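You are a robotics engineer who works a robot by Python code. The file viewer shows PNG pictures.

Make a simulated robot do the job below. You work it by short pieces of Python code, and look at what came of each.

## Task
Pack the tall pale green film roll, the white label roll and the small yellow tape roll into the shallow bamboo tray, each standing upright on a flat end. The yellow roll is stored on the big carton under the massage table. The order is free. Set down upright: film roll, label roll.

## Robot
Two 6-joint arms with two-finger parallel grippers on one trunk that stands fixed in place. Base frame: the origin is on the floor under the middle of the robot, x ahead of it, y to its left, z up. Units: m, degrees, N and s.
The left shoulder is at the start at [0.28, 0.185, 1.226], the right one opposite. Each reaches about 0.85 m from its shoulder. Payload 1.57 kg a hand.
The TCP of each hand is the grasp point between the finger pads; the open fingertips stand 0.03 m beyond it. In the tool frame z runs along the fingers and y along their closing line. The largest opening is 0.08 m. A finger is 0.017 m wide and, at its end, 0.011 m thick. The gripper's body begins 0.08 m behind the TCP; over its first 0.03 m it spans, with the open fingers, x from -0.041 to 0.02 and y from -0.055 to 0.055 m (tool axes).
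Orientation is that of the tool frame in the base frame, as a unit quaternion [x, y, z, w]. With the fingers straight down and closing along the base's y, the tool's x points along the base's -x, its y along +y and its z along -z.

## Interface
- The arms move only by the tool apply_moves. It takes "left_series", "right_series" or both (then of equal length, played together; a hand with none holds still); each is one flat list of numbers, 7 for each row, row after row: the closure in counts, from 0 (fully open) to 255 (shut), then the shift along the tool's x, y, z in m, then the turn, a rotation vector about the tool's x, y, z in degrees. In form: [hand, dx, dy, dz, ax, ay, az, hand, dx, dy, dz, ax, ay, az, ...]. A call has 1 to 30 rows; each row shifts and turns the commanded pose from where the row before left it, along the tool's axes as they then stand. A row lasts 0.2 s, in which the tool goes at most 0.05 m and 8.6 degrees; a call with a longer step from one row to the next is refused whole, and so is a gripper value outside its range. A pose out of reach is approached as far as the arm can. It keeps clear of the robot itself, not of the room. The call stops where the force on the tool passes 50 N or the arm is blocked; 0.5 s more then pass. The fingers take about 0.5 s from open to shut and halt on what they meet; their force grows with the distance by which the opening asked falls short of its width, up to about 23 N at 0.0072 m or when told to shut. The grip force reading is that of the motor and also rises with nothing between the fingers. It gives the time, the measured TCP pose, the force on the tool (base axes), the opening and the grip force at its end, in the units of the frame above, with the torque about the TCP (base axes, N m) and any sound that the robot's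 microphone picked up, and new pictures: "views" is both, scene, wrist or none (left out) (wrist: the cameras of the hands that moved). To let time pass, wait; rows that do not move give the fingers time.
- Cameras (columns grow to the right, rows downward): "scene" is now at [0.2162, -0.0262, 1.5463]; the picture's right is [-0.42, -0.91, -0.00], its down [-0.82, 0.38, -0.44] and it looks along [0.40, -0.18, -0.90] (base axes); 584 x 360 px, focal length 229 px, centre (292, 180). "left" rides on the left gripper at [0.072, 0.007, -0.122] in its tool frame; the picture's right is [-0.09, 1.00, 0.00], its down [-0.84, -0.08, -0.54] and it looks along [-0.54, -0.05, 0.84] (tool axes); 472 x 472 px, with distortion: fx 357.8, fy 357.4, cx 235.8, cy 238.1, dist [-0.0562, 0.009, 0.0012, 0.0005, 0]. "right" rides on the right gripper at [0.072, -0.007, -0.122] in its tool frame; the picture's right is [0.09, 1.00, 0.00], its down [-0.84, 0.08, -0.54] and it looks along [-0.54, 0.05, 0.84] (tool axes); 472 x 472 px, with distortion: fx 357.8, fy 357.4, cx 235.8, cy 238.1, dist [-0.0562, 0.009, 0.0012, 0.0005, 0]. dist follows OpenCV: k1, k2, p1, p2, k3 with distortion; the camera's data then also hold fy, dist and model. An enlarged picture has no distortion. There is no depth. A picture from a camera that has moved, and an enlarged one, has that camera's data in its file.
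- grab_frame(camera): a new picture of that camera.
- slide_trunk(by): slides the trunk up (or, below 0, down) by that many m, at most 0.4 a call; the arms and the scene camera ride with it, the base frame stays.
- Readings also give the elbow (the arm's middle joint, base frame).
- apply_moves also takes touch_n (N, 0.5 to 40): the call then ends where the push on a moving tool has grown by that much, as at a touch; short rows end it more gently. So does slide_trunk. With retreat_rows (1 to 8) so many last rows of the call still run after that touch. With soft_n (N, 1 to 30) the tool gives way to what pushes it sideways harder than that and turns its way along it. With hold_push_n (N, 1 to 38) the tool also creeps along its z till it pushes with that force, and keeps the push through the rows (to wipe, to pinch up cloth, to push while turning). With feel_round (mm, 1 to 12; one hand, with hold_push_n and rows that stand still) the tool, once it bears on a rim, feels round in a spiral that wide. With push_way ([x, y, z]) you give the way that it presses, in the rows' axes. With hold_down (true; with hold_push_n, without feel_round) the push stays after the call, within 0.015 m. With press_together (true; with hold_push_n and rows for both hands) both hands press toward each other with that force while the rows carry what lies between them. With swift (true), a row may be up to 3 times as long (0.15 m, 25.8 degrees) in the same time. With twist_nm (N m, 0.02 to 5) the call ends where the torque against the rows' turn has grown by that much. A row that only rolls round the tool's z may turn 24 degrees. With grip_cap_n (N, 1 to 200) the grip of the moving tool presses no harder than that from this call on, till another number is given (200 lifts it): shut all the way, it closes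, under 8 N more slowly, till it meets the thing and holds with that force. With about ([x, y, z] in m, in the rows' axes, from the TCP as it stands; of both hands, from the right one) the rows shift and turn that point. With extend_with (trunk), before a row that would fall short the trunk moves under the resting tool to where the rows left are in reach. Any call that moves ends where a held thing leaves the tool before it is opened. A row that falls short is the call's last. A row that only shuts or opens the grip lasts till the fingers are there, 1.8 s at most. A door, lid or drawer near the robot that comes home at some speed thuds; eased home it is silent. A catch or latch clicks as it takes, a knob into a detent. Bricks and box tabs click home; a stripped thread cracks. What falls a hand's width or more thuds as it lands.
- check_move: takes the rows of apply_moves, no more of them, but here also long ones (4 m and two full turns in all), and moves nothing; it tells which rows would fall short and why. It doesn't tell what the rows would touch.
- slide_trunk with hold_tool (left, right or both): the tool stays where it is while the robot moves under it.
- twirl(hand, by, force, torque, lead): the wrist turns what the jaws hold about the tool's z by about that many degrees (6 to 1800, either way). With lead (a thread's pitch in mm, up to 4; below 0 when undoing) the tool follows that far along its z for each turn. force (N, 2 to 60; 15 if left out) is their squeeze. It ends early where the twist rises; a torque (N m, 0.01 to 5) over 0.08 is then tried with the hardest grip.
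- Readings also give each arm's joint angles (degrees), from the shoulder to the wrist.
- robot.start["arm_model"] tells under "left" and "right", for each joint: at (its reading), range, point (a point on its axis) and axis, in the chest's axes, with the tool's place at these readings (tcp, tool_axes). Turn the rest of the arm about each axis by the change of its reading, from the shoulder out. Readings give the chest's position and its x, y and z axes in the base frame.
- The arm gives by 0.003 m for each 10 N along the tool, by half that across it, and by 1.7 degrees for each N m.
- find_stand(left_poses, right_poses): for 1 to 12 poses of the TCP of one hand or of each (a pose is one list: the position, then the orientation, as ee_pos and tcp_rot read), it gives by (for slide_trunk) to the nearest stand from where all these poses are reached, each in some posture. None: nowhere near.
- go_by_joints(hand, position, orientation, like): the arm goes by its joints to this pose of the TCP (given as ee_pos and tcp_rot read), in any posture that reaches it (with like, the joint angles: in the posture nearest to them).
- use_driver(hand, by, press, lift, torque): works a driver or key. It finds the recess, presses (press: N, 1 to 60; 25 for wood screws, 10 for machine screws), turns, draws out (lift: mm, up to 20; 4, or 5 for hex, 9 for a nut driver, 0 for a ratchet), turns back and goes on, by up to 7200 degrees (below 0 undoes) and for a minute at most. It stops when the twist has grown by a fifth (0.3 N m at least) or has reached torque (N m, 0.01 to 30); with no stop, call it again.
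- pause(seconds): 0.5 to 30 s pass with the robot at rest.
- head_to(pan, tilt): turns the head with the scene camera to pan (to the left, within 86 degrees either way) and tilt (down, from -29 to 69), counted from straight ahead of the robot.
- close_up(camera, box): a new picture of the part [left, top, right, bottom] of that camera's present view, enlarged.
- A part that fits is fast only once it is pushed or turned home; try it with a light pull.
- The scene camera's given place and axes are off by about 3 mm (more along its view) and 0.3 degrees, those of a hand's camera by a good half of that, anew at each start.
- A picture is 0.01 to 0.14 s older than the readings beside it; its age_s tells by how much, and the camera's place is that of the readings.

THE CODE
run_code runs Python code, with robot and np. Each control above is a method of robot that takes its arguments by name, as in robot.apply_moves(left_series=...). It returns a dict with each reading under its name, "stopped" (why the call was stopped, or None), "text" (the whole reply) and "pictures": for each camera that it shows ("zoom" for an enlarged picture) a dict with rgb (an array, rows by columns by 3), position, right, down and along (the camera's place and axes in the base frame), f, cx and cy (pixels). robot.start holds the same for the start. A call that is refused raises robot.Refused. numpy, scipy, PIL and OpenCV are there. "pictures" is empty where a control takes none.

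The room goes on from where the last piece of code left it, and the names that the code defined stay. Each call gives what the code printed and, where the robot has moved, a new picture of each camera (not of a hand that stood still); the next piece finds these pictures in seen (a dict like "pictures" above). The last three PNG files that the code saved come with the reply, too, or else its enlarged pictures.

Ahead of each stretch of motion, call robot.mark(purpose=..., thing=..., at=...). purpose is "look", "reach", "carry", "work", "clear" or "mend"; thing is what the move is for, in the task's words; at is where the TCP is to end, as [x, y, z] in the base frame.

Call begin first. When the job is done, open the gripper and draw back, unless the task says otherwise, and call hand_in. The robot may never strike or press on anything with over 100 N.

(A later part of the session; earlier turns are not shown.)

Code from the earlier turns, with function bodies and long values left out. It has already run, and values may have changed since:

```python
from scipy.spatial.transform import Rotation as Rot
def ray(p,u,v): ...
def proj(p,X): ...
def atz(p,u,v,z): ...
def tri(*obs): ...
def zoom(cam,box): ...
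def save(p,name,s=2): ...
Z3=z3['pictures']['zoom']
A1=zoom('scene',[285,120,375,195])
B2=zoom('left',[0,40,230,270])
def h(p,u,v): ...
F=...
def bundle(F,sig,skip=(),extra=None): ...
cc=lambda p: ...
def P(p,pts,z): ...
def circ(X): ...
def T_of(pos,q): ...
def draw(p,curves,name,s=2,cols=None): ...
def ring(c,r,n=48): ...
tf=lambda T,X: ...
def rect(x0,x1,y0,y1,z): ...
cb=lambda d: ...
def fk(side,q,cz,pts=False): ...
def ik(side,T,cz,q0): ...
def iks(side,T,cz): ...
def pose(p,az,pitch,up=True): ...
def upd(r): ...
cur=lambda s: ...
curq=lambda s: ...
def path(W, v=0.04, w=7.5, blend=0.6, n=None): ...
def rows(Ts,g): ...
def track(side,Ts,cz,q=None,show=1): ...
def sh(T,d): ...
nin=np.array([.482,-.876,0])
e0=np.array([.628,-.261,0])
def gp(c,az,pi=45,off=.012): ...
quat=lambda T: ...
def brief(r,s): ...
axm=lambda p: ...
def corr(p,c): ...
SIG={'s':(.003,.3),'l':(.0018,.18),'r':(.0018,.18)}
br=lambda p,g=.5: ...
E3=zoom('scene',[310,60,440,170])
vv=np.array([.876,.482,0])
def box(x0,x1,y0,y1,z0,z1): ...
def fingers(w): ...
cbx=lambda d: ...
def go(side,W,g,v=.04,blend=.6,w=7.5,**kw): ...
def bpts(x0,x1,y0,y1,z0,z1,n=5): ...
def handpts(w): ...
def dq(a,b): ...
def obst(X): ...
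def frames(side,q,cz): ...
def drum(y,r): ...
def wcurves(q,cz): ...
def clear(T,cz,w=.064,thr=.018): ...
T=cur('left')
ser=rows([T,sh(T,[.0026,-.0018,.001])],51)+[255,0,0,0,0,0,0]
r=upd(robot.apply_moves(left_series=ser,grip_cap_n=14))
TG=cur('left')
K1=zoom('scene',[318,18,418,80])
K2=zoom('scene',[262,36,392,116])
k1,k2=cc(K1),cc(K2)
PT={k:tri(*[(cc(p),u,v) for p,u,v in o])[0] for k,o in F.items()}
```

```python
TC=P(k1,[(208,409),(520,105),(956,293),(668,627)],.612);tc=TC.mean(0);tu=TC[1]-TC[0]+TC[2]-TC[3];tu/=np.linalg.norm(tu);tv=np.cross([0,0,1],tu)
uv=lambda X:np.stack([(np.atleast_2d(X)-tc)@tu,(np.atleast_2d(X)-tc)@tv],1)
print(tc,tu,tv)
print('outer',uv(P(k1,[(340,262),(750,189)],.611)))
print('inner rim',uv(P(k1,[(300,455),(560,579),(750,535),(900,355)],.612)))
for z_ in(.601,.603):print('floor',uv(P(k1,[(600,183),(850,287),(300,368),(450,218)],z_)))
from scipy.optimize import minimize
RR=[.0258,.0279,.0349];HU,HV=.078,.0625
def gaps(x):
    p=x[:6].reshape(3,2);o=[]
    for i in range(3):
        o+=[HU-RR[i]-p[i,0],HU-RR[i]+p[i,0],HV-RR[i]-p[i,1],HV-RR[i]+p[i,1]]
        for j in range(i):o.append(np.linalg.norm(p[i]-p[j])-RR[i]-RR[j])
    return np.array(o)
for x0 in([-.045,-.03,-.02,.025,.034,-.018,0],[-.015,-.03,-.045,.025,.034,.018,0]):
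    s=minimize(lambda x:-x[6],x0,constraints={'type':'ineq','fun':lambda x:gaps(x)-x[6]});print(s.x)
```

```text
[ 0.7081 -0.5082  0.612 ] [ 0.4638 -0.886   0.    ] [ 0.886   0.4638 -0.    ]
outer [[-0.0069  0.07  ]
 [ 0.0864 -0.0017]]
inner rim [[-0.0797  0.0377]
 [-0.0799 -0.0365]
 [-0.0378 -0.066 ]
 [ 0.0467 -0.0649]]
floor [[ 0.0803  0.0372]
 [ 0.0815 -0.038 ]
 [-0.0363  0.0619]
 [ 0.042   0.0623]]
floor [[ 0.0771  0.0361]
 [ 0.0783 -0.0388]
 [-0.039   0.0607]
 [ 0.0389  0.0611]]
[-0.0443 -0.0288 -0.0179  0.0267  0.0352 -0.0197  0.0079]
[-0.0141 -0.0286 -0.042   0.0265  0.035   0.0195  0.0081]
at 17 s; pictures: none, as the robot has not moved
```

```python
tp=lambda u,v,z:np.r_[(tc+u*tu+v*tv)[:2],z]
YB=np.array([.7230,-.3608,.290])
ROLL=tf(np.linalg.inv(TG),np.vstack([ring(YB,.026),ring(YB+[0,0,.04],.026)]));YBt=tf(np.linalg.inv(TG),YB)[0];print(YBt)
bk=np.array([-.53,.848,0])
def yaw(T,a):
    T=T.copy();T[:3,:3]=Rot.from_euler('z',a,degrees=True).as_matrix()@T[:3,:3];return T
W=[sh(TG,.034*bk+[0,0,.014]),sh(TG,.078*bk+[0,0,.056]),yaw(sh(TG,.15*bk+[0,0,.11]),-4),yaw(sh(TG,.205*bk+[0,0,.17]),-10)]
Ts=path([TG]+W,v=[.014,.02,.03,.035])
for T in Ts: print(T[:3,3],clear(T,.7375,.051)[2],{k:round(v.min()*1000) for k,v in obst(tf(T,ROLL)).items() if v.min()<.05})
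q=track('left',Ts,.7375,show=3)
CZ=.90;U=sh(W[-1],[0,0,CZ-.7375])
PL=yaw(TG,-13);PL=sh(PL,tp(-.044,-.0285,.602)-tf(PL,YBt)[0]);print(PL[:3,3])
def at(T,p):
    T=T.copy();T[:3,3]=p;return T
W2=[at(PL,[.612,-.19,.765]),at(PL,[.63,-.36,.765]),sh(PL,[-.002,.006,.085]),sh(PL,[0,0,.025])]
q=track('left',path([U]+W2),CZ,q,2)
for nm,p in[('w',[.5583,-.3507,.65]),('wup',[.5583,-.3507,.76]),('wp',tp(-.018,.0267,.72)),('g',[.6733,-.2845,.78]),('gp',tp(.035,-.02,.78)),('gp',tp(.035,-.02,.69))]:
    for az in(-20,-60): print(nm,az,ik('right',pose(p,az,90,False),CZ,[30,40,80,0,50,0]))
```

```text
[ 0.0205 -0.0016  0.0337]
[ 0.7177 -0.3496  0.3275] {'cam-adapter': 7, 'box-rail': 13, 'fing-cable': 18, 'wrist-rail': 9, 'wrist-frame': 13} {'cable': 45}
[ 0.7169 -0.3483  0.3281] {'cam-adapter': 8, 'box-rail': 13, 'fing-cable': 18, 'wrist-rail': 10, 'wrist-frame': 14} {'cable': 44}
[ 0.7126 -0.3415  0.3314] {'cam-adapter': 11, 'box-rail': 9, 'fing-cable': 17, 'wrist-rail': 13, 'wrist-frame': 17} {'cable': 41}
[ 0.7062 -0.3312  0.3365] {'cam-adapter': 16, 'box-rail': 9, 'fing-cable': 16, 'wrist-rail': 17} {'cable': 37}
[ 0.6996 -0.3206  0.3433] {'box-rail': 12, 'fing-cable': 17} {'adapter': 47, 'cable': 34}
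[ 0.6924 -0.3091  0.3547] {'box-rail': 12} {'adapter': 33, 'cable': 32}
[ 0.685  -0.2973  0.3679] {'box-frame': 17} {'adapter': 20, 'cable': 31}
[ 0.6769 -0.2844  0.3818] {'box-frame': 14} {'adapter': 11, 'cable': 33}
[ 0.6662 -0.2672  0.3978] {'box-frame': 16} {'rail': 50, 'adapter': 26, 'cable': 44}
[ 0.6541 -0.2478  0.415 ] {} {'rail': 33, 'adapter': 44}
[ 0.6419 -0.2283  0.4331] {} {'rail': 31}
[ 0.63   -0.2093  0.4545] {} {'frame': 36}
[ 0.6182 -0.1905  0.4786] {} {'frame': 31}
[ 0.6105 -0.1781  0.4945] {} {'frame': 43}
[ 0.609  -0.1758  0.4975] {} {'frame': 46}
0 [ 0.718 -0.35   0.328] [-48.  91.  55. -25. -16.  18.] 0.0
3 [ 0.706 -0.331  0.336] [-48.  86.  65. -20. -22.  12.] 0.0
6 [ 0.685 -0.297  0.368] [-47.  77.  83. -16. -30.   7.] 0.0
9 [ 0.654 -0.248  0.415] [-45.  66. 103. -19. -39.   4.] 0.0
12 [ 0.618 -0.19   0.479] [-39.  52. 122. -29. -44.   3.] 0.0
14 [ 0.609 -0.176  0.498] [-37.  48. 126. -33. -45.   4.] 0.0
[ 0.6598 -0.4703  0.6395]
0 [ 0.609 -0.176  0.66 ] [-37.  48. 126. -33. -45.   4.] 0.0
2 [ 0.61  -0.18   0.691] [-38.  43. 127. -37. -41.   8.] 0.0
4 [ 0.613 -0.199  0.758] [-39.  33. 124. -49. -32.  23.] 0.0
6 [ 0.621 -0.271  0.765] [-46.  37. 112. -52. -24.  32.] 0.0
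8 [ 0.629 -0.348  0.764] [-52.  45.  95. -63. -16.  49.] 0.0
10 [ 0.646 -0.421  0.741] [-55.  57.  73. -96. -12.  86.] 0.0
12 [ 0.659 -0.467  0.695] [ -57.   71.   52. -127.  -13.  118.] 0.0
14 [ 0.66  -0.47   0.665] [ -57.   76.   48. -125.  -13.  117.] 0.0
w -20 (array([ 30.658 ,  35.0209, 130.8322,   0.0105,  14.1605, -10.6624]), np.float64(1.349276024880551e-16))
w -60 (array([ 30.6592,  35.0193, 130.837 ,   0.0105,  14.1572,  29.3363]), np.float64(9.146967955075176e-16))
wup -20 (array([ 30.6585,  16.7172, 128.6586,   0.0045,  34.6377, -10.6565]), np.float64(1.3128175559501947e-13))
wup -60 (array([ 30.6597,  16.7143, 128.6634,   0.0045,  34.6358,  29.3423]), np.float64(1.990593468535936e-13))
wp -20 (array([ 33.5568,  49.8033,  75.6471,   0.0027,  54.5632, -13.5526]), np.float64(1.2142555484104334e-14))
wp -60 (array([33.5576, 49.7994, 75.655 ,  0.0027, 54.5592, 26.4466]), np.float64(2.0554058688686263e-15))
g -20 (array([ 14.0895,  25.1059, 109.0696,   0.0066,  45.8372,   5.9116]), np.float64(4.312346190232586e-15))
g -60 (array([ 14.0895,  25.1026, 109.0753,   0.0066,  45.8348,  45.9116]), np.float64(2.0707695467775378e-14))
gp -20 (array([ 40.3755,  50.5617,  61.4779,   0.0013,  67.9742, -20.3703]), np.float64(3.2926117420657906e-15))
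gp -60 (array([40.3766, 50.557 , 61.4872,  0.0013, 67.9696, 19.6286]), np.float64(1.9401498246872184e-15))
gp -20 (array([ 40.3755,  57.7367,  65.6081,   0.0015,  56.669 , -20.3706]), np.float64(1.2239702538371112e-13))
gp -60 (array([40.3766, 57.7326, 65.6169,  0.0015, 56.6643, 19.6283]), np.float64(1.2042915637761784e-13))
at 17 s; pictures: none, as the robot has not moved
```

```python
W[0]=sh(TG,.034*bk+[0,0,.012]);W[1]=sh(TG,.078*bk+.005*vv+[0,0,.055])
robot.mark(purpose='carry',thing='small yellow tape roll',at=PL[:3,3].tolist())
r=go('left',W,255,v=[.012,.018,.028,.035])
if r['stopped'] is None and r['left_grip_width']>.046 and ((tf(cur('left'),ROLL)-e0)@nin).max()<-.03:
    r=upd(robot.slide_trunk(by=CZ-.7375));brief(r,'left')
```

```text
stopped  None  t  20.8  ee_pos=[0.6083, -0.1755, 0.4992]  tcp_rot=[0.507, 0.753, -0.233, 0.348]  force=[0.5, 0.0, -0.2]  torque=[0.0, 0.0, 0.0]  grip_width=0.0509  grip_force=13.3  joint angles=[-37.4, 48.0, 0.0, 126.4, -33.2, -44.8, 4.0]  [0.2801, -0.0001, 0.7375]
rows 15 err [-0.0008  0.0003  0.0017] [-0.0661  0.014  -0.1077] None
stopped  None  t  23.2  ee_pos=[0.6075, -0.1756, 0.6597]  tcp_rot=[0.507, 0.753, -0.234, 0.347]  force=[-0.7, 0.9, -0.2]  torque=[0.02, 0.06, 0.02]  grip_width=0.0509  grip_force=12.9  joint angles=[-37.4, 48.0, 0.0, 126.3, -33.3, -44.7, 4.1]  [0.2805, 0.0001, 0.899]
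at 23 s; pictures: scene, right, left
```

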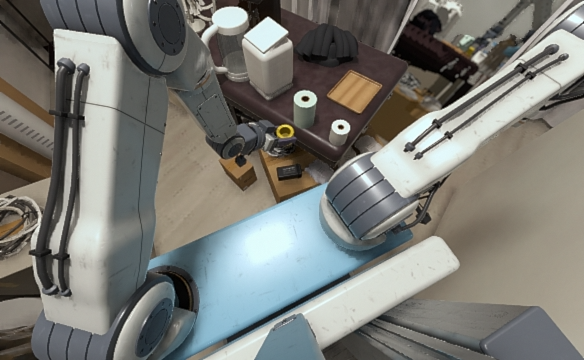

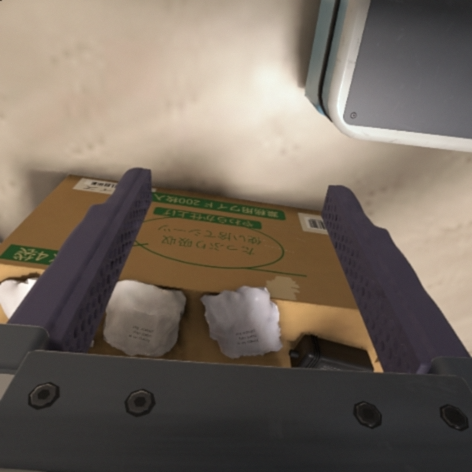

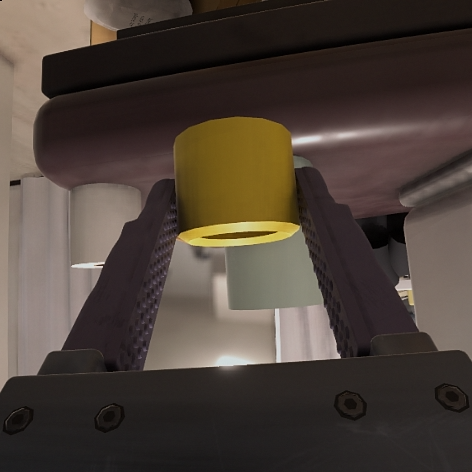

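```python
GR=np.array([.6733,-.2845,.698]);WH=np.array([.5583,-.3507,.658])
trayc=lambda hu=.08,hv=.065,z=.612:np.array([tp(a*hu,b*hv,z) for a,b in[(-1,-1),(1,-1),(1,1),(-1,1),(-1,-1)]])
K3=zoom('scene',[270,60,400,150]);K3['cam']='s'
draw(cc(K3),[trayc(),ring(GR,.0348),ring(WH,.0278)],'a1.png')
def cyl(X,c,r): return dq(np.hypot(X[:,0]-c[0],X[:,1]-c[1])-r,X[:,2]-c[2]).min()
W2=[at(PL,[.606,-.195,.755]),at(PL,[.618,-.36,.755]),sh(PL,[-.003,.009,.085]),sh(PL,[0,0,.02])]
for T in path([cur('left')]+W2,v=[.04,.04,.04,.028]):
    X=tf(T,np.vstack(list(handpts(.051).values())+[ROLL]));print(T[:3,3],round(cyl(X,GR,.035)*1000),round(cyl(X,WH,.028)*1000))
X=tf(PL,np.vstack(list(handpts(.06).values())));print(cyl(X,GR,.035),cyl(X,WH,.028))
print(robot.check_move(left_series=rows(path([cur('left')]+W2+[PL]),255))['text'])
```

```text
[ 0.6075 -0.1756  0.6597] 54 110
[ 0.6074 -0.1766  0.6648] 54 109
[ 0.607  -0.1822  0.6923] 49 105
[ 0.6065 -0.1914  0.7305] 42 108
[ 0.6074 -0.2135  0.7523] 30 99
[ 0.6101 -0.2512  0.755 ] 20 77
[ 0.613  -0.2919  0.755 ] 20 63
[ 0.6162 -0.3325  0.7548] 28 60
[ 0.6233 -0.3709  0.7506] 51 59
[ 0.6361 -0.4072  0.7408] 62 69
[ 0.6495 -0.4422  0.7289] 46 85
[ 0.657  -0.462   0.7089] 30 65
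[ 0.6588 -0.4672  0.6823] 16 41
[ 0.6597 -0.4698  0.6633] 17 27
[ 0.6598 -0.4703  0.6595] 17 25
0.016989505599810224 0.022308134763257517
every row is in reach
at 23 s; pictures: scene, a1.png
```

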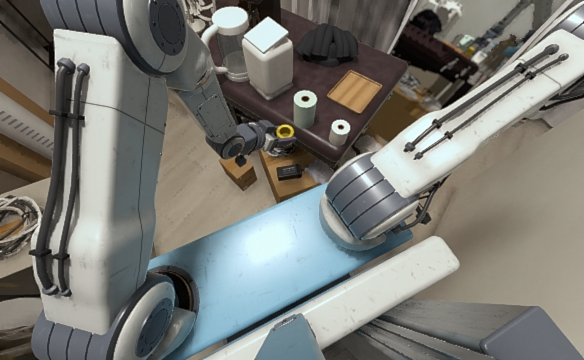

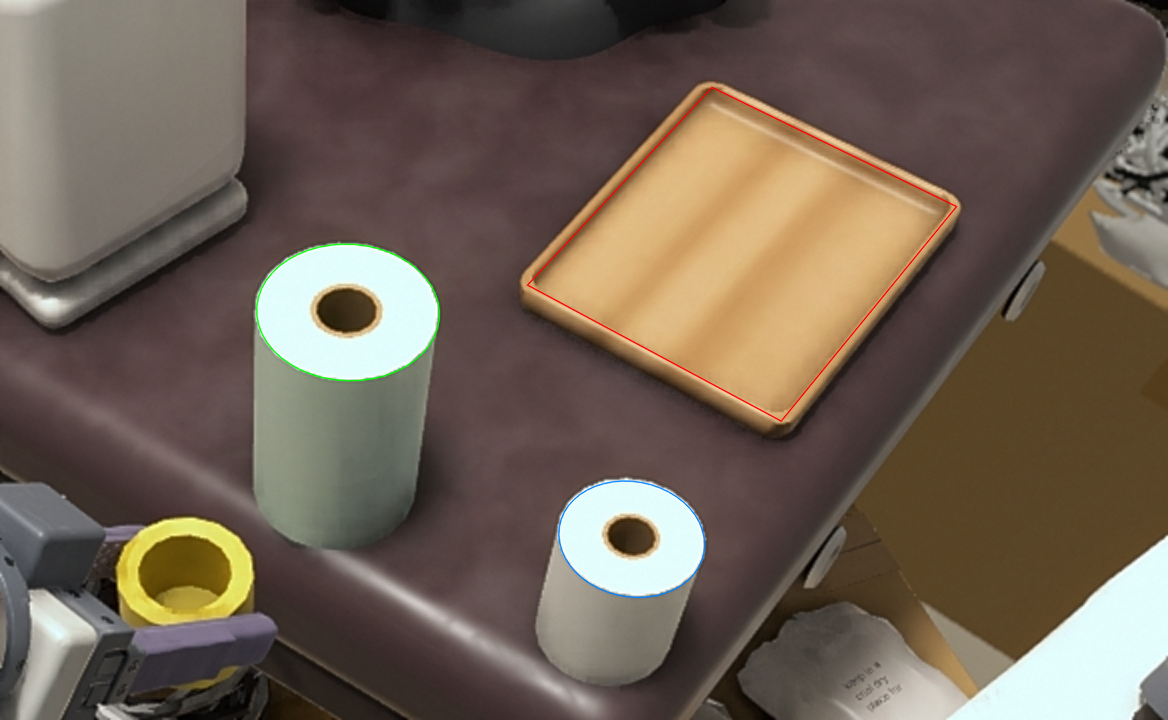

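```python
PL=yaw(TG,-12.3);PL=sh(PL,tp(-.044,-.0285,.602)-tf(PL,YBt)[0])
W2=[at(PL,[.604,-.195,.765]),at(PL,[.616,-.36,.765]),sh(PL,[-.005,.009,.085]),sh(PL,[0,0,.022])]
r=go('left',W2,255,v=[.04,.04,.035,.025])
K4=zoom('scene',[290,60,400,130]);K4['cam']='s';k4=cc(K4)
yb=tf(cur('left'),YBt)[0];print(yb,uv(yb))
cvs=[trayc(),ring(yb,.0256),ring(yb+[0,0,.04],.017)]
draw(k4,cvs,'a1.png')
D11=zoom('left',[110,50,410,350]);D11['cam']='l';draw(cc(D11),cvs,'a2.png')
```

```text
stopped  None  t  26.8  ee_pos=[0.661, -0.4694, 0.6628]  tcp_rot=[0.52, 0.745, -0.239, 0.343]  force=[-1.1, -0.6, -1.2]  torque=[-0.03, 0.0, 0.03]  grip_width=0.0509  grip_force=12.8  joint angles=[-56.9, 76.4, 0.0, 47.2, -127.4, -12.4, 119.5]  [0.2805, 0.0001, 0.899]
rows 15 err [0.0013 0.0009 0.0013] [0.0142 0.1288 0.2326] None
[ 0.6638 -0.4815  0.6253] [[-0.0443 -0.0269]]
at 27 s; pictures: scene, left, a1.png, a2.png
```

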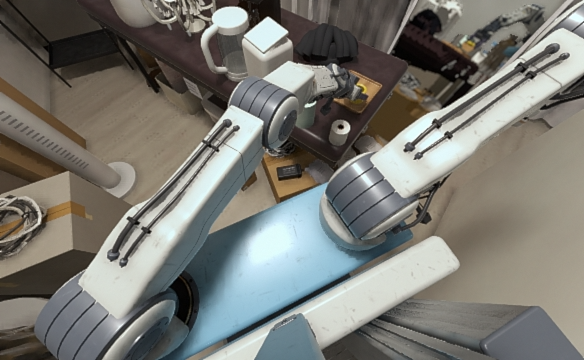

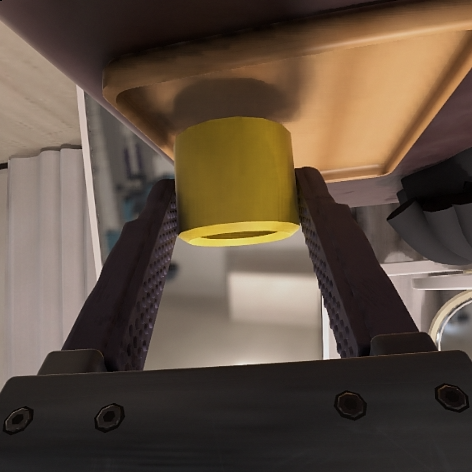

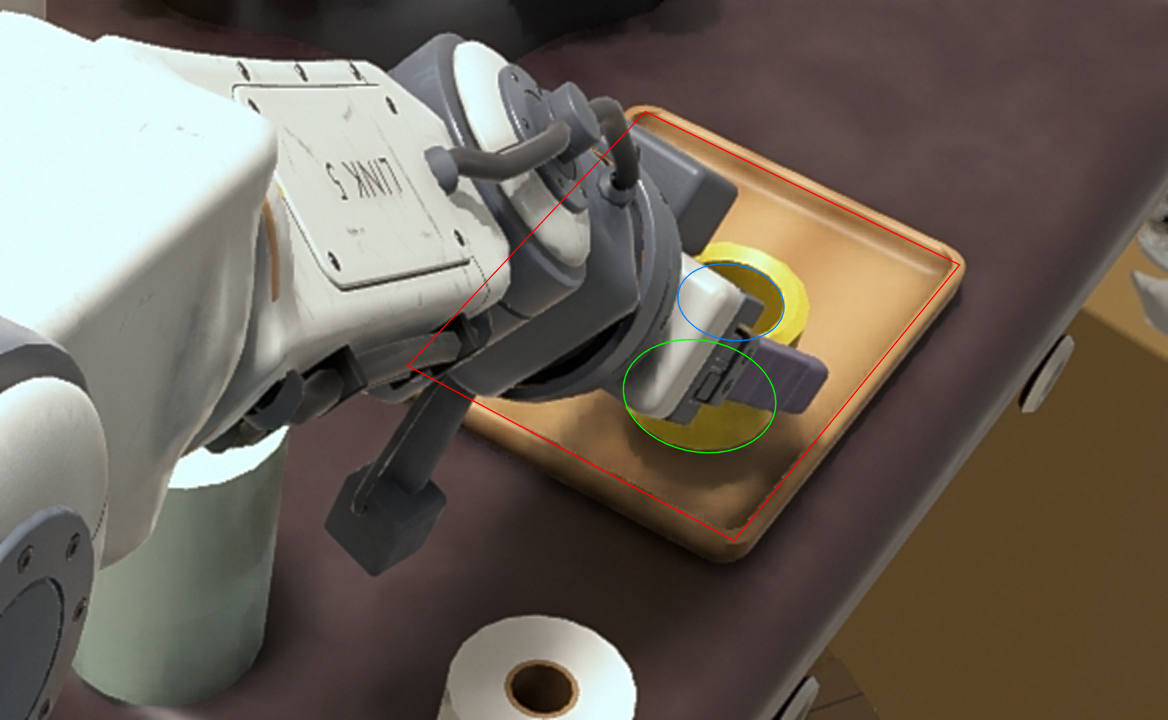

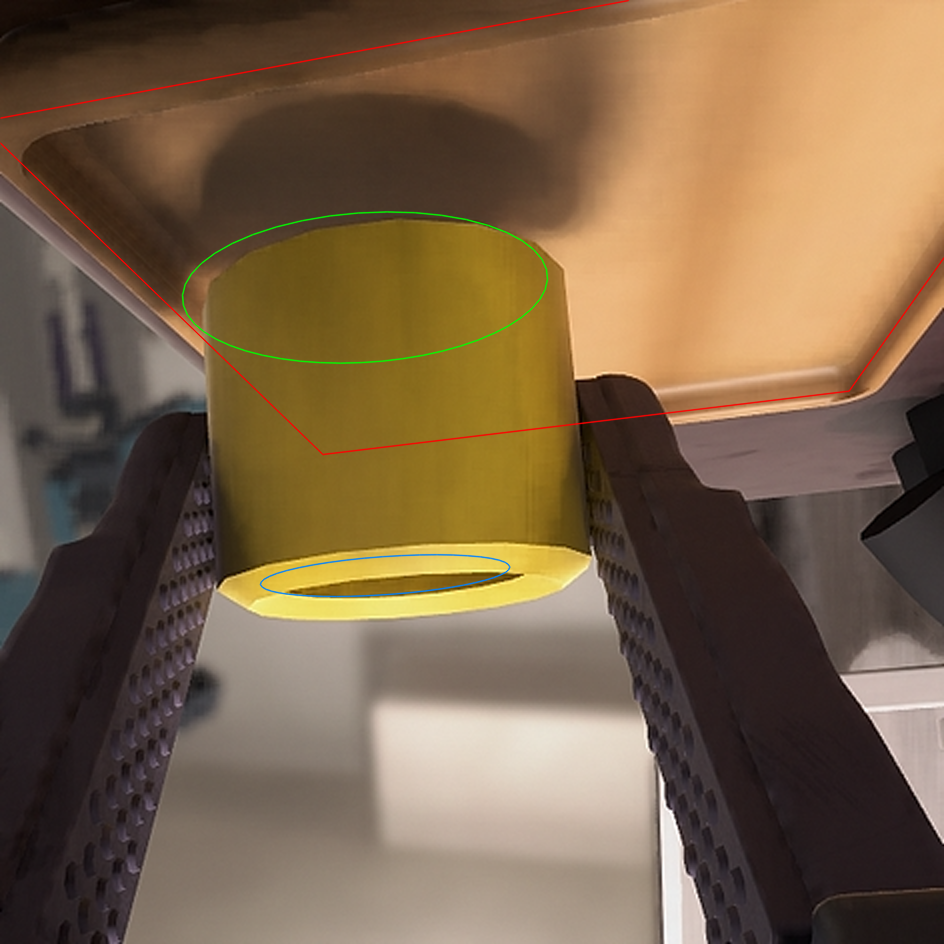

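```python
def lower(side,g,dxy,fast,slow,touch=2.5):
    T=cur(side);d=np.r_[dxy[:2],0]
    Ts=[T]+[sh(T,d*a+[0,0,-fast*b]) for a,b in[(.5,.3),(1,.6),(1,.85),(1,1)]]
    Ts+=[sh(Ts[-1],[0,0,-.001*(i+1)]) for i in range(int(round(slow/.001)))]
    r=upd(robot.apply_moves(**{side+'_series':rows(Ts,g)},touch_n=touch));brief(r,side);return r
r=lower('left',255,-.003*tv,.016,.010)
yb=tf(cur('left'),YBt+[0,.002,0])[0];print(yb,uv(yb))
D11=zoom('left',[110,50,410,350]);save(br(D11,.7),'a2.png')
```

```text
stopped  stopped in row 11 (left hand): the force on the tool changed by as much as was asked; the commanded pose now lies on the row's line, as far along as the tool got  t  29.6  ee_pos=[0.6568, -0.471, 0.6432]  tcp_rot=[0.52, 0.745, -0.239, 0.343]  force=[-0.3, 0.6, 0.9]  torque=[0.0, -0.03, 0.02]  grip_width=0.0509  grip_force=13.3  joint angles=[-57.3, 79.4, 0.0, 44.9, -125.2, -11.7, 117.4]  [0.2804, 0.0001, 0.899]
[ 0.6614 -0.4824  0.6057] [[-0.0445 -0.0294]]
at 30 s; pictures: scene, left, a2.png
```

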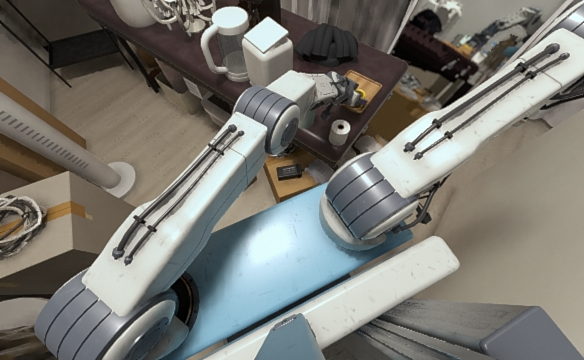

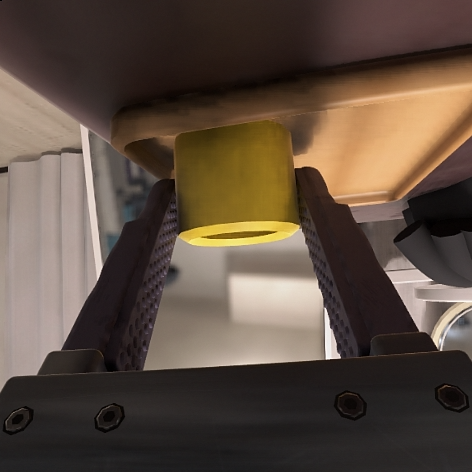

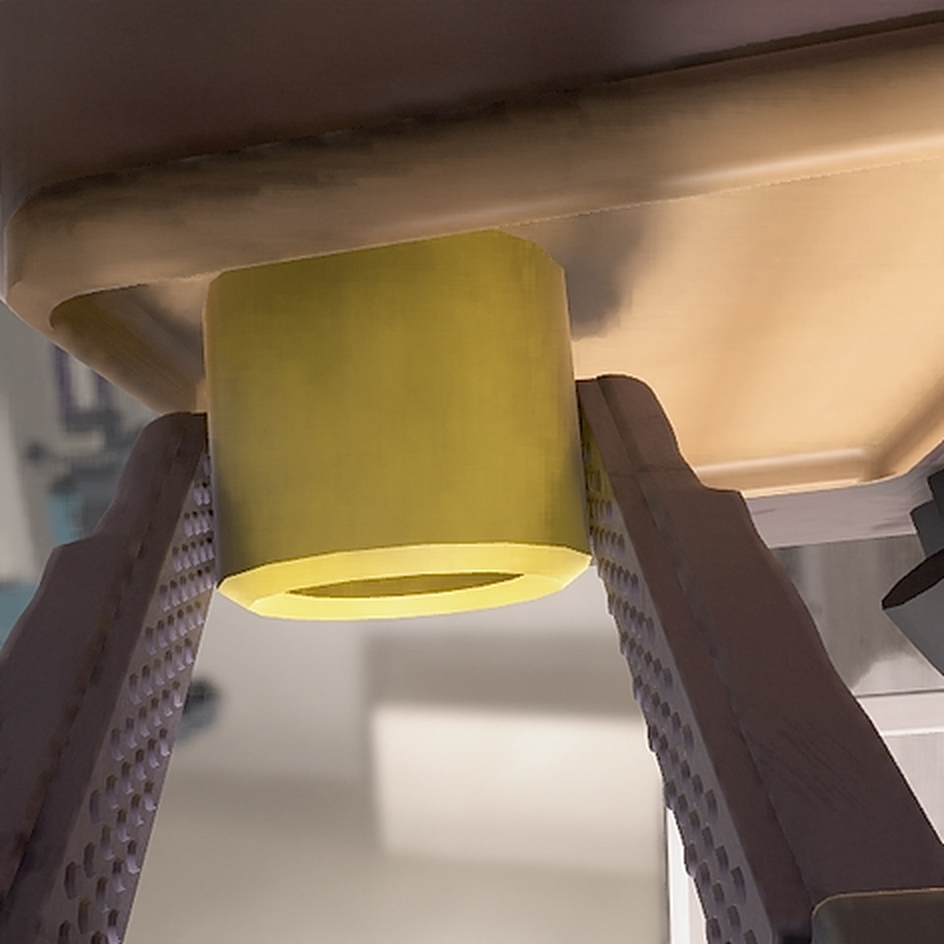

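```python
T=cur('left')
LP=at(T,[.57,-.06,.77])
robot.mark(purpose='clear',thing='small yellow tape roll',at=LP[:3,3].tolist())
r=upd(robot.apply_moves(left_series=[62,0,0,0,0,0,0]));brief(r,'left')
WL=[T,sh(T,[-.008,.018,.06]),at(T,[.62,-.36,.77]),LP]
TsL=path(WL,v=[.025,.04,.042]);n=len(TsL)-1
PW=pose([.5583,-.3507,.745],0,90,False)
TsR=path([cur('right'),at(PW,[.42,-.372,.72]),at(PW,[.5,-.36,.755]),PW],v=.027,n=n)
for a,b in list(zip(TsL,TsR))[::2]:print(a[:3,3],b[:3,3])
c=robot.check_move(left_series=rows(TsL,62),right_series=rows(TsR,0))['text'];print(c)
if 'every row' in c and r['left_grip_width']>.057:
    r=upd(robot.apply_moves(left_series=rows(TsL,[62]*4+[0]*(n-4)),right_series=rows(TsR,0)));brief(r,'left');brief(r,'right')
    K5=zoom('scene',[270,60,400,150]);K5['cam']='s';draw(cc(K5),[trayc(),ring(GR,.0348),ring(WH,.0278)],'a1.png')
    R1=zoom('right',[120,40,360,280]);R1['cam']='r';draw(cc(R1),[ring(WH,.0278),ring(WH-[0,0,.06],.0278)],'a2.png')
```

```text
stopped  None  t  30.4  ee_pos=[0.6569, -0.4711, 0.6428]  tcp_rot=[0.52, 0.745, -0.239, 0.343]  force=[-0.4, 0.0, 0.4]  torque=[-0.01, 0.01, 0.02]  grip_width=0.0608  grip_force=0.1  joint angles=[-57.3, 79.5, 0.0, 44.9, -125.3, -11.7, 117.6]  [0.2805, 0.0001, 0.899]
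[ 0.6568 -0.471   0.6432] [ 0.3013 -0.3864  0.528 ]
[ 0.6542 -0.4651  0.6629] [ 0.315  -0.3847  0.5501]
[ 0.6451 -0.4408  0.7102] [ 0.3458 -0.381   0.6   ]
[ 0.6263 -0.3798  0.7549] [ 0.3764 -0.3773  0.6495]
[ 0.6105 -0.3027  0.77  ] [ 0.4074 -0.3735  0.6994]
[ 0.5965 -0.2191  0.77  ] [ 0.4509 -0.3674  0.7335]
[ 0.5826 -0.1354  0.77  ] [ 0.5044 -0.3593  0.752 ]
[ 0.5709 -0.0654  0.77  ] [ 0.554  -0.3514  0.7457]
right hand would fall short: row 2, 3, 4, 5, 6, 7, 8, 9, 10 (row 2: joint 3 at its end (1 is at the shoulder); short by 0.021 m and 0.0 degrees; the last pose is in reach with the trunk moved by -0.15 m; with extend_with the robot looks for a place from which the rows are in reach)
at 30 s; pictures: scene, left
```

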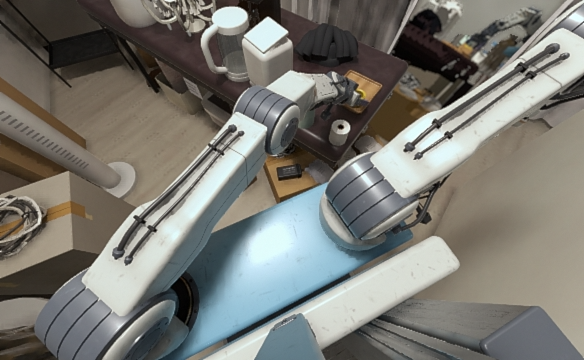

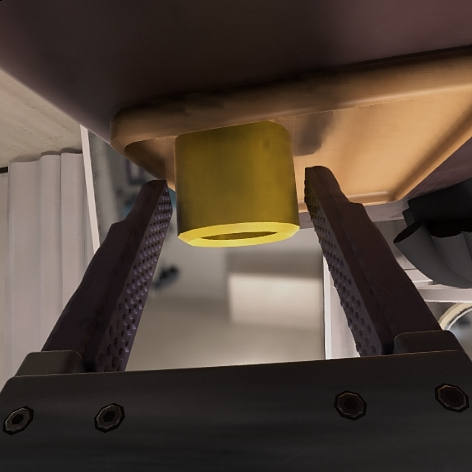

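```python
TsL=path([cur('left')]+WL[1:],v=[.025,.04,.042]);n=len(TsL)-1
TsR=path([cur('right'),at(PW,[.40,-.42,.595]),at(PW,[.45,-.40,.72]),at(PW,[.51,-.372,.752]),PW],v=.03,n=n)
c=robot.check_move(left_series=rows(TsL,62),right_series=rows(TsR,0))['text'];print(c)
if 'every row' in c:
    robot.mark(purpose='reach',thing='white label roll',at=PW[:3,3].tolist())
    r=upd(robot.apply_moves(left_series=rows(TsL,[62]*4+[0]*(n-4)),right_series=rows(TsR,0)));brief(r,'left');brief(r,'right')
    K5=zoom('scene',[270,60,400,150]);K5['cam']='s';draw(cc(K5),[trayc(),ring(GR,.0348),ring(WH,.0278)],'a1.png')
    R1=zoom('right',[120,40,360,280]);R1['cam']='r';draw(cc(R1),[ring(WH,.0278),ring(WH-[0,0,.06],.0278)],'a2.png')
```

```text
every row is in reach
stopped  None  t  34.0  ee_pos=[0.5732, -0.0582, 0.7693]  tcp_rot=[0.519, 0.744, -0.24, 0.346]  force=[0.8, 0.1, -0.4]  torque=[0.01, 0.03, -0.02]  grip_width=0.0799  grip_force=0.1  joint angles=[-19.4, 21.4, 0.0, 146.6, -59.9, -42.8, 13.6]  [0.2805, 0.0002, 0.899]
stopped  None  t  34.0  ee_pos=[0.5581, -0.3516, 0.7442]  tcp_rot=[0.0, 1.0, 0.0, 0.0]  force=[-0.6, -0.1, 0.4]  torque=[0.0, 0.01, 0.02]  grip_width=0.0799  grip_force=0.0  joint angles=[30.9, 18.9, 0.0, 129.3, -0.1, 31.8, -30.9]  [0.2805, 0.0002, 0.899]
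at 34 s; pictures: scene, right, left, a1.png, a2.png
```

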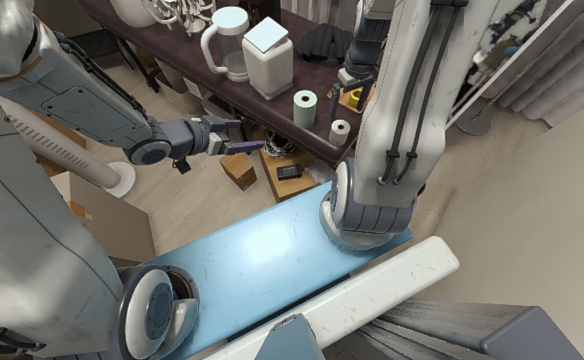

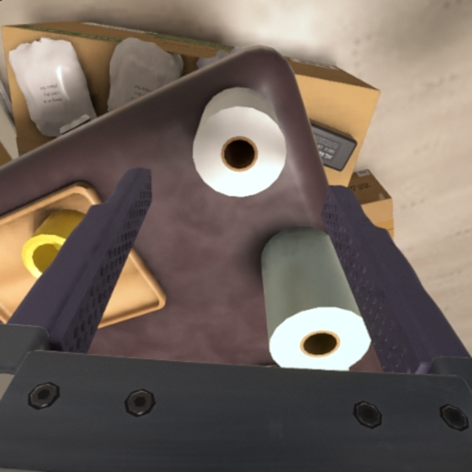

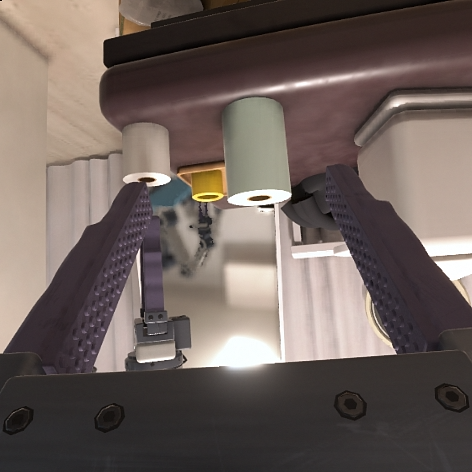

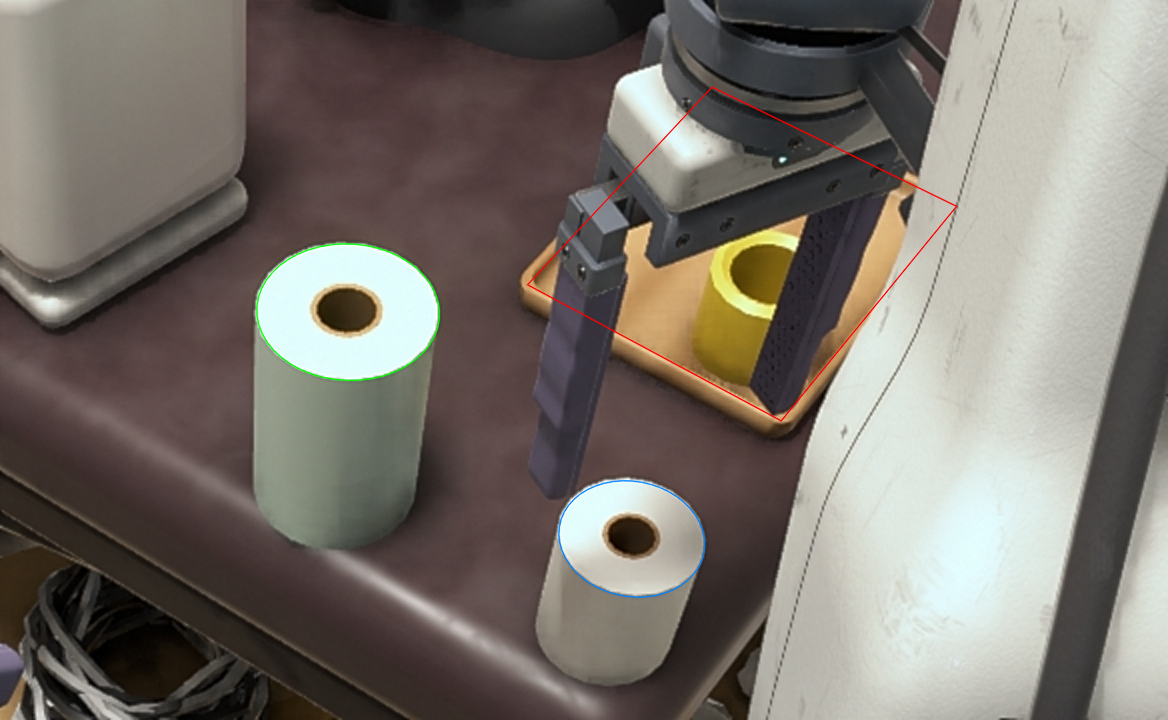

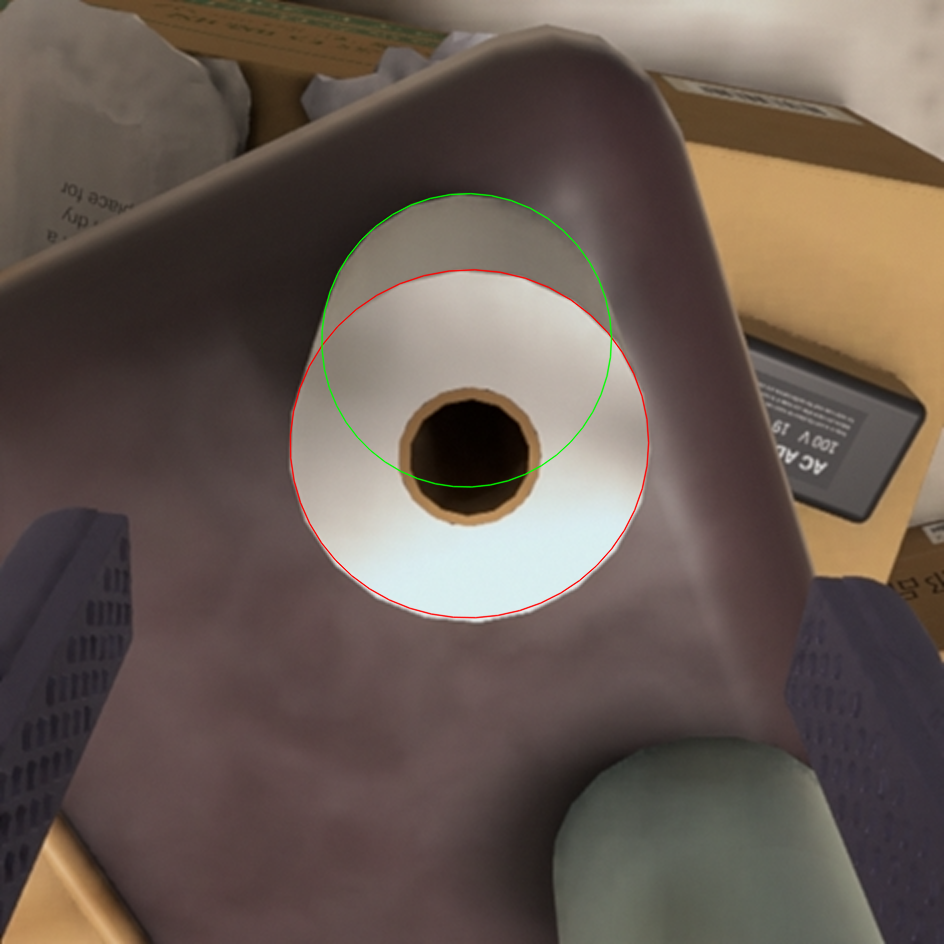

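```python
GW=at(PW,[.5585,-.3507,.651])
robot.mark(purpose='reach',thing='white label roll',at=GW[:3,3].tolist())
R0=zoom('right',[0,150,200,350]);R0['cam']='r';draw(cc(R0),[trayc(z=.613),ring(tp(-.0445,-.0294,.645),.017)],'a1.png')
r=go('right',[sh(GW,cur('right')[:3,3]-PW[:3,3])],0,v=.025)
R1=zoom('right',[110,110,370,370]);R1['cam']='r';draw(cc(R1),[ring(WH,.0278),ring(WH-[0,0,.06],.0278)],'a2.png')
```

```text
stopped  None  t  35.6  ee_pos=[0.5571, -0.3514, 0.651]  tcp_rot=[0.0, 1.0, 0.0, 0.0]  force=[-0.3, 0.1, 0.4]  torque=[-0.01, 0.01, 0.0]  grip_width=0.0799  grip_force=0.0  joint angles=[31.0, 34.5, 0.0, 130.9, 0.0, 14.6, -31.0]  [0.2805, 0.0001, 0.899]
rows 6 err [-0.0012  0.0002  0.0008] [0. 0. 0.] None
at 36 s; pictures: scene, right, a1.png, a2.png
```

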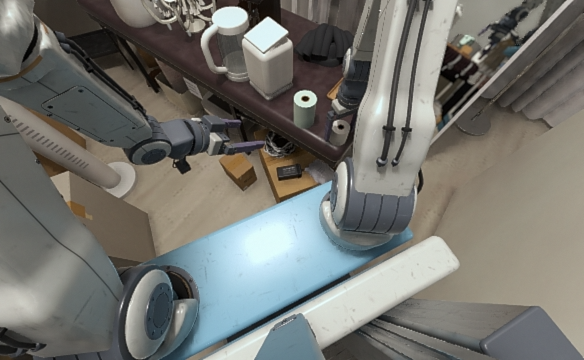

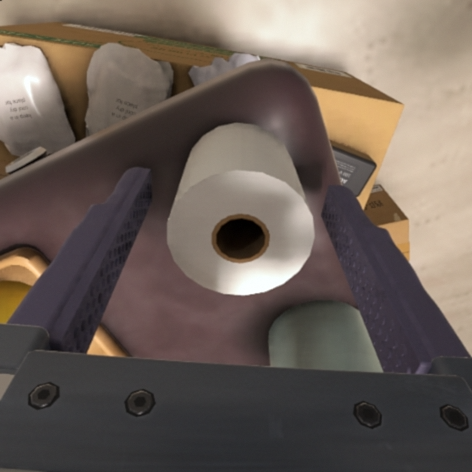

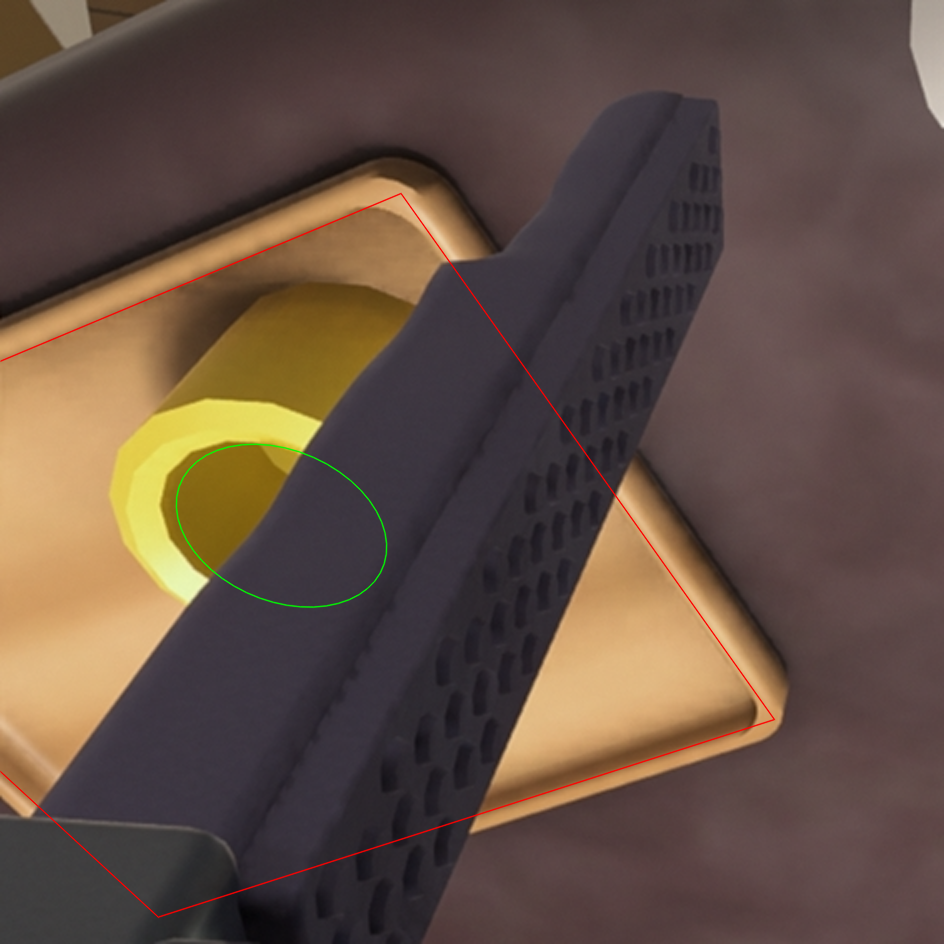

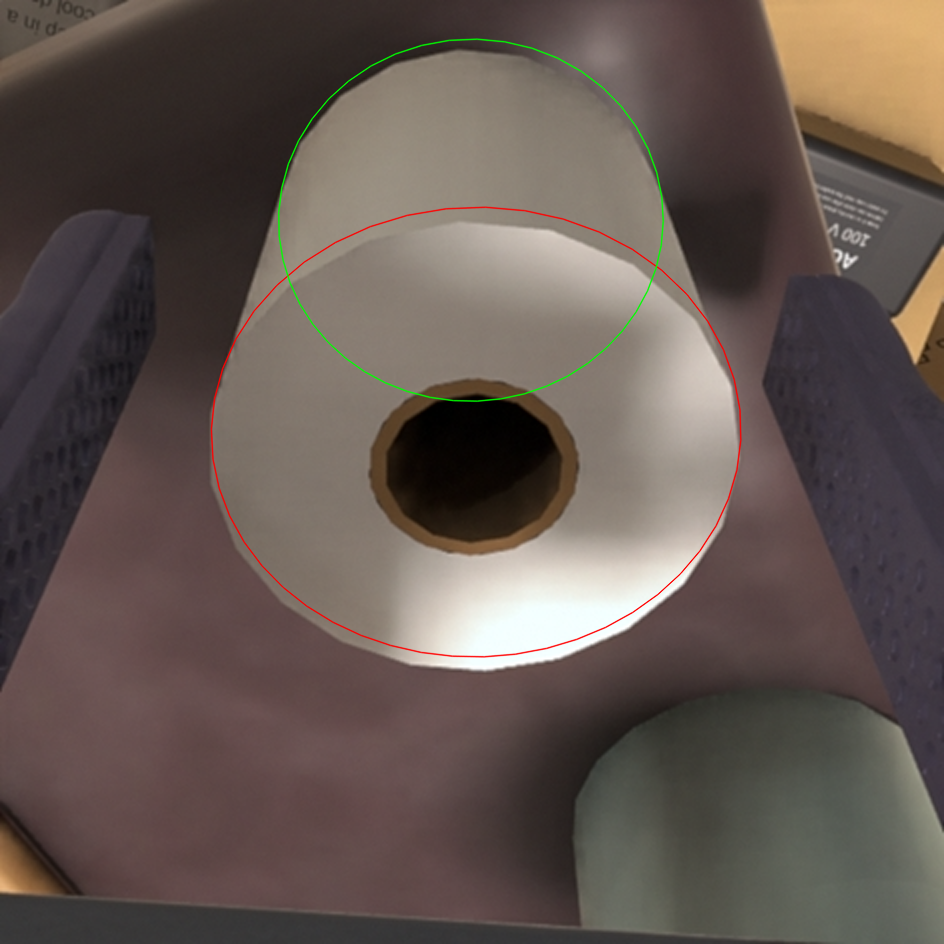

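```python
r=upd(robot.apply_moves(right_series=[255,0,0,0,0,0,0],grip_cap_n=16));brief(r,'right')
TW=cur('right');WOFF=np.array([.002,0,0])
PLW=at(TW,tp(-.019,.0265,.651+.0065)-WOFF)
if .051<r['right_grip_width']<.059:
    robot.mark(purpose='carry',thing='white label roll',at=PLW[:3,3].tolist())
    r=go('right',[sh(TW,[.012,-.008,.068]),sh(PLW,[-.008,.012,.068]),sh(PLW,[0,0,.022])],255,v=[.025,.036,.022])
    wb=cur('right')[:3,3]+WOFF-[0,0,.053];print(wb,uv(wb))
    cvs=[trayc(z=.613),ring(wb+[0,0,.061],.0278),ring(np.r_[wb[:2],.6045],.0278),ring(tp(-.043,-.03,.645),.017)]
    R2=zoom('right',[70,40,410,380]);R2['cam']='r';draw(cc(R2),cvs,'a1.png')
```

```text
stopped  None  t  37.3  ee_pos=[0.557, -0.3513, 0.6507]  tcp_rot=[0.0, 1.0, 0.0, 0.0]  force=[-0.2, -0.5, 0.1]  torque=[0.04, -0.01, 0.04]  grip_width=0.0549  grip_force=13.8  joint angles=[31.0, 34.6, 0.0, 130.9, 0.0, 14.6, -31.0]  [0.2805, 0.0001, 0.899]
stopped  None  t  40.3  ee_pos=[0.7202, -0.4793, 0.6792]  tcp_rot=[0.0, 1.0, 0.0, -0.001]  force=[0.5, 0.2, -0.4]  torque=[0.03, 0.06, -0.01]  grip_width=0.0549  grip_force=13.6  joint angles=[33.8, 53.4, 0.0, 76.8, 0.0, 49.8, -33.8]  [0.2805, 0.0001, 0.899]
rows 13 err [-0.0006 -0.0002 -0.0003] [0.     0.1146 0.    ] None
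[ 0.7222 -0.4793  0.6262] [[-0.0191  0.0258]]
at 40 s; pictures: scene, right, a1.png
```

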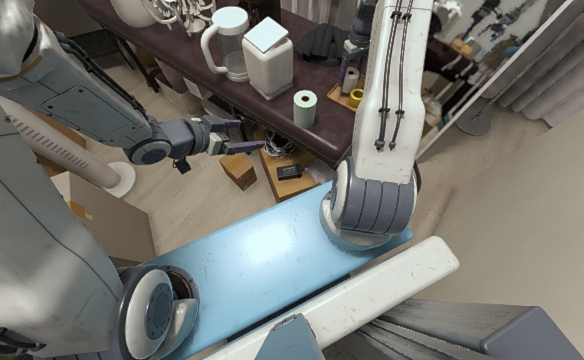

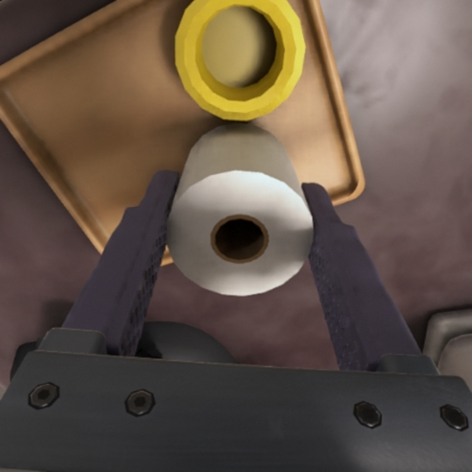

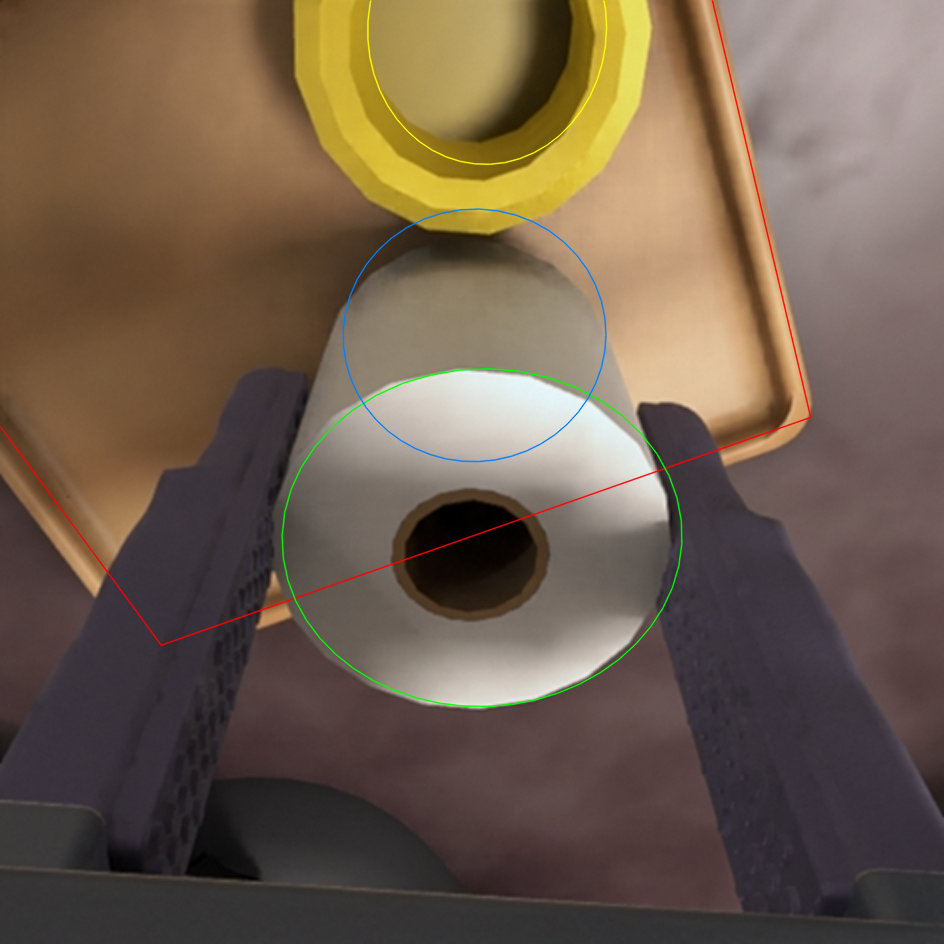

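```python
r2=cc(R2);rr=dict(seen['right']);rr['cam']='r';rr=cc(rr)
wc=P(r2,[(471,553)],.687);yc=circ(np.array([atz(rr,u,v,.646) for u,v in[(195,50),(284,50),(240,101),(207,83),(273,82)]]))[0]
print('white',uv(wc),'yellow',uv([*yc[:2],0]),yc[2],'gap',np.linalg.norm(wc[0,:2]-yc[:2])-.0537)
print('rim',uv(P(r2,[(740,180),(785,380),(740,445),(265,606),(30,450),(90,560)],.613)),uv([atz(rr,u,v,.613) for u,v in[(20,70),(120,15),(20,117)]]))
if np.linalg.norm(wc[0,:2]-yc[:2])-.0537>.004:
    r=lower('right',255,.001*tv-.001*tu,.018,.009)
```

```text
white [[-0.0179  0.0251]] yellow [[-0.0404 -0.0295]] 0.01723326546337472 gap 0.00530531139810634
rim [[-0.0776  0.0124]
 [-0.0769  0.0548]
 [-0.0648  0.066 ]
 [ 0.0506  0.0646]
 [ 0.0775  0.0085]
 [ 0.0818  0.0375]] [[ 0.0618 -0.0628]
 [ 0.0041 -0.063 ]
 [ 0.077  -0.0444]]
stopped  stopped in row 13 (right hand): the force on the tool changed by as much as was asked; the commanded pose now lies on the row's line, as far along as the tool got  t  43.5  ee_pos=[0.7216, -0.4772, 0.6567]  tcp_rot=[0.0, 1.0, 0.0, 0.0]  force=[-0.2, 0.0, 0.8]  torque=[0.02, -0.02, 0.01]  grip_width=0.0549  grip_force=13.9  joint angles=[33.5, 55.9, 0.0, 77.0, 0.0, 47.1, -33.5]  [0.2805, 0.0002, 0.899]
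at 44 s; pictures: scene, right
```

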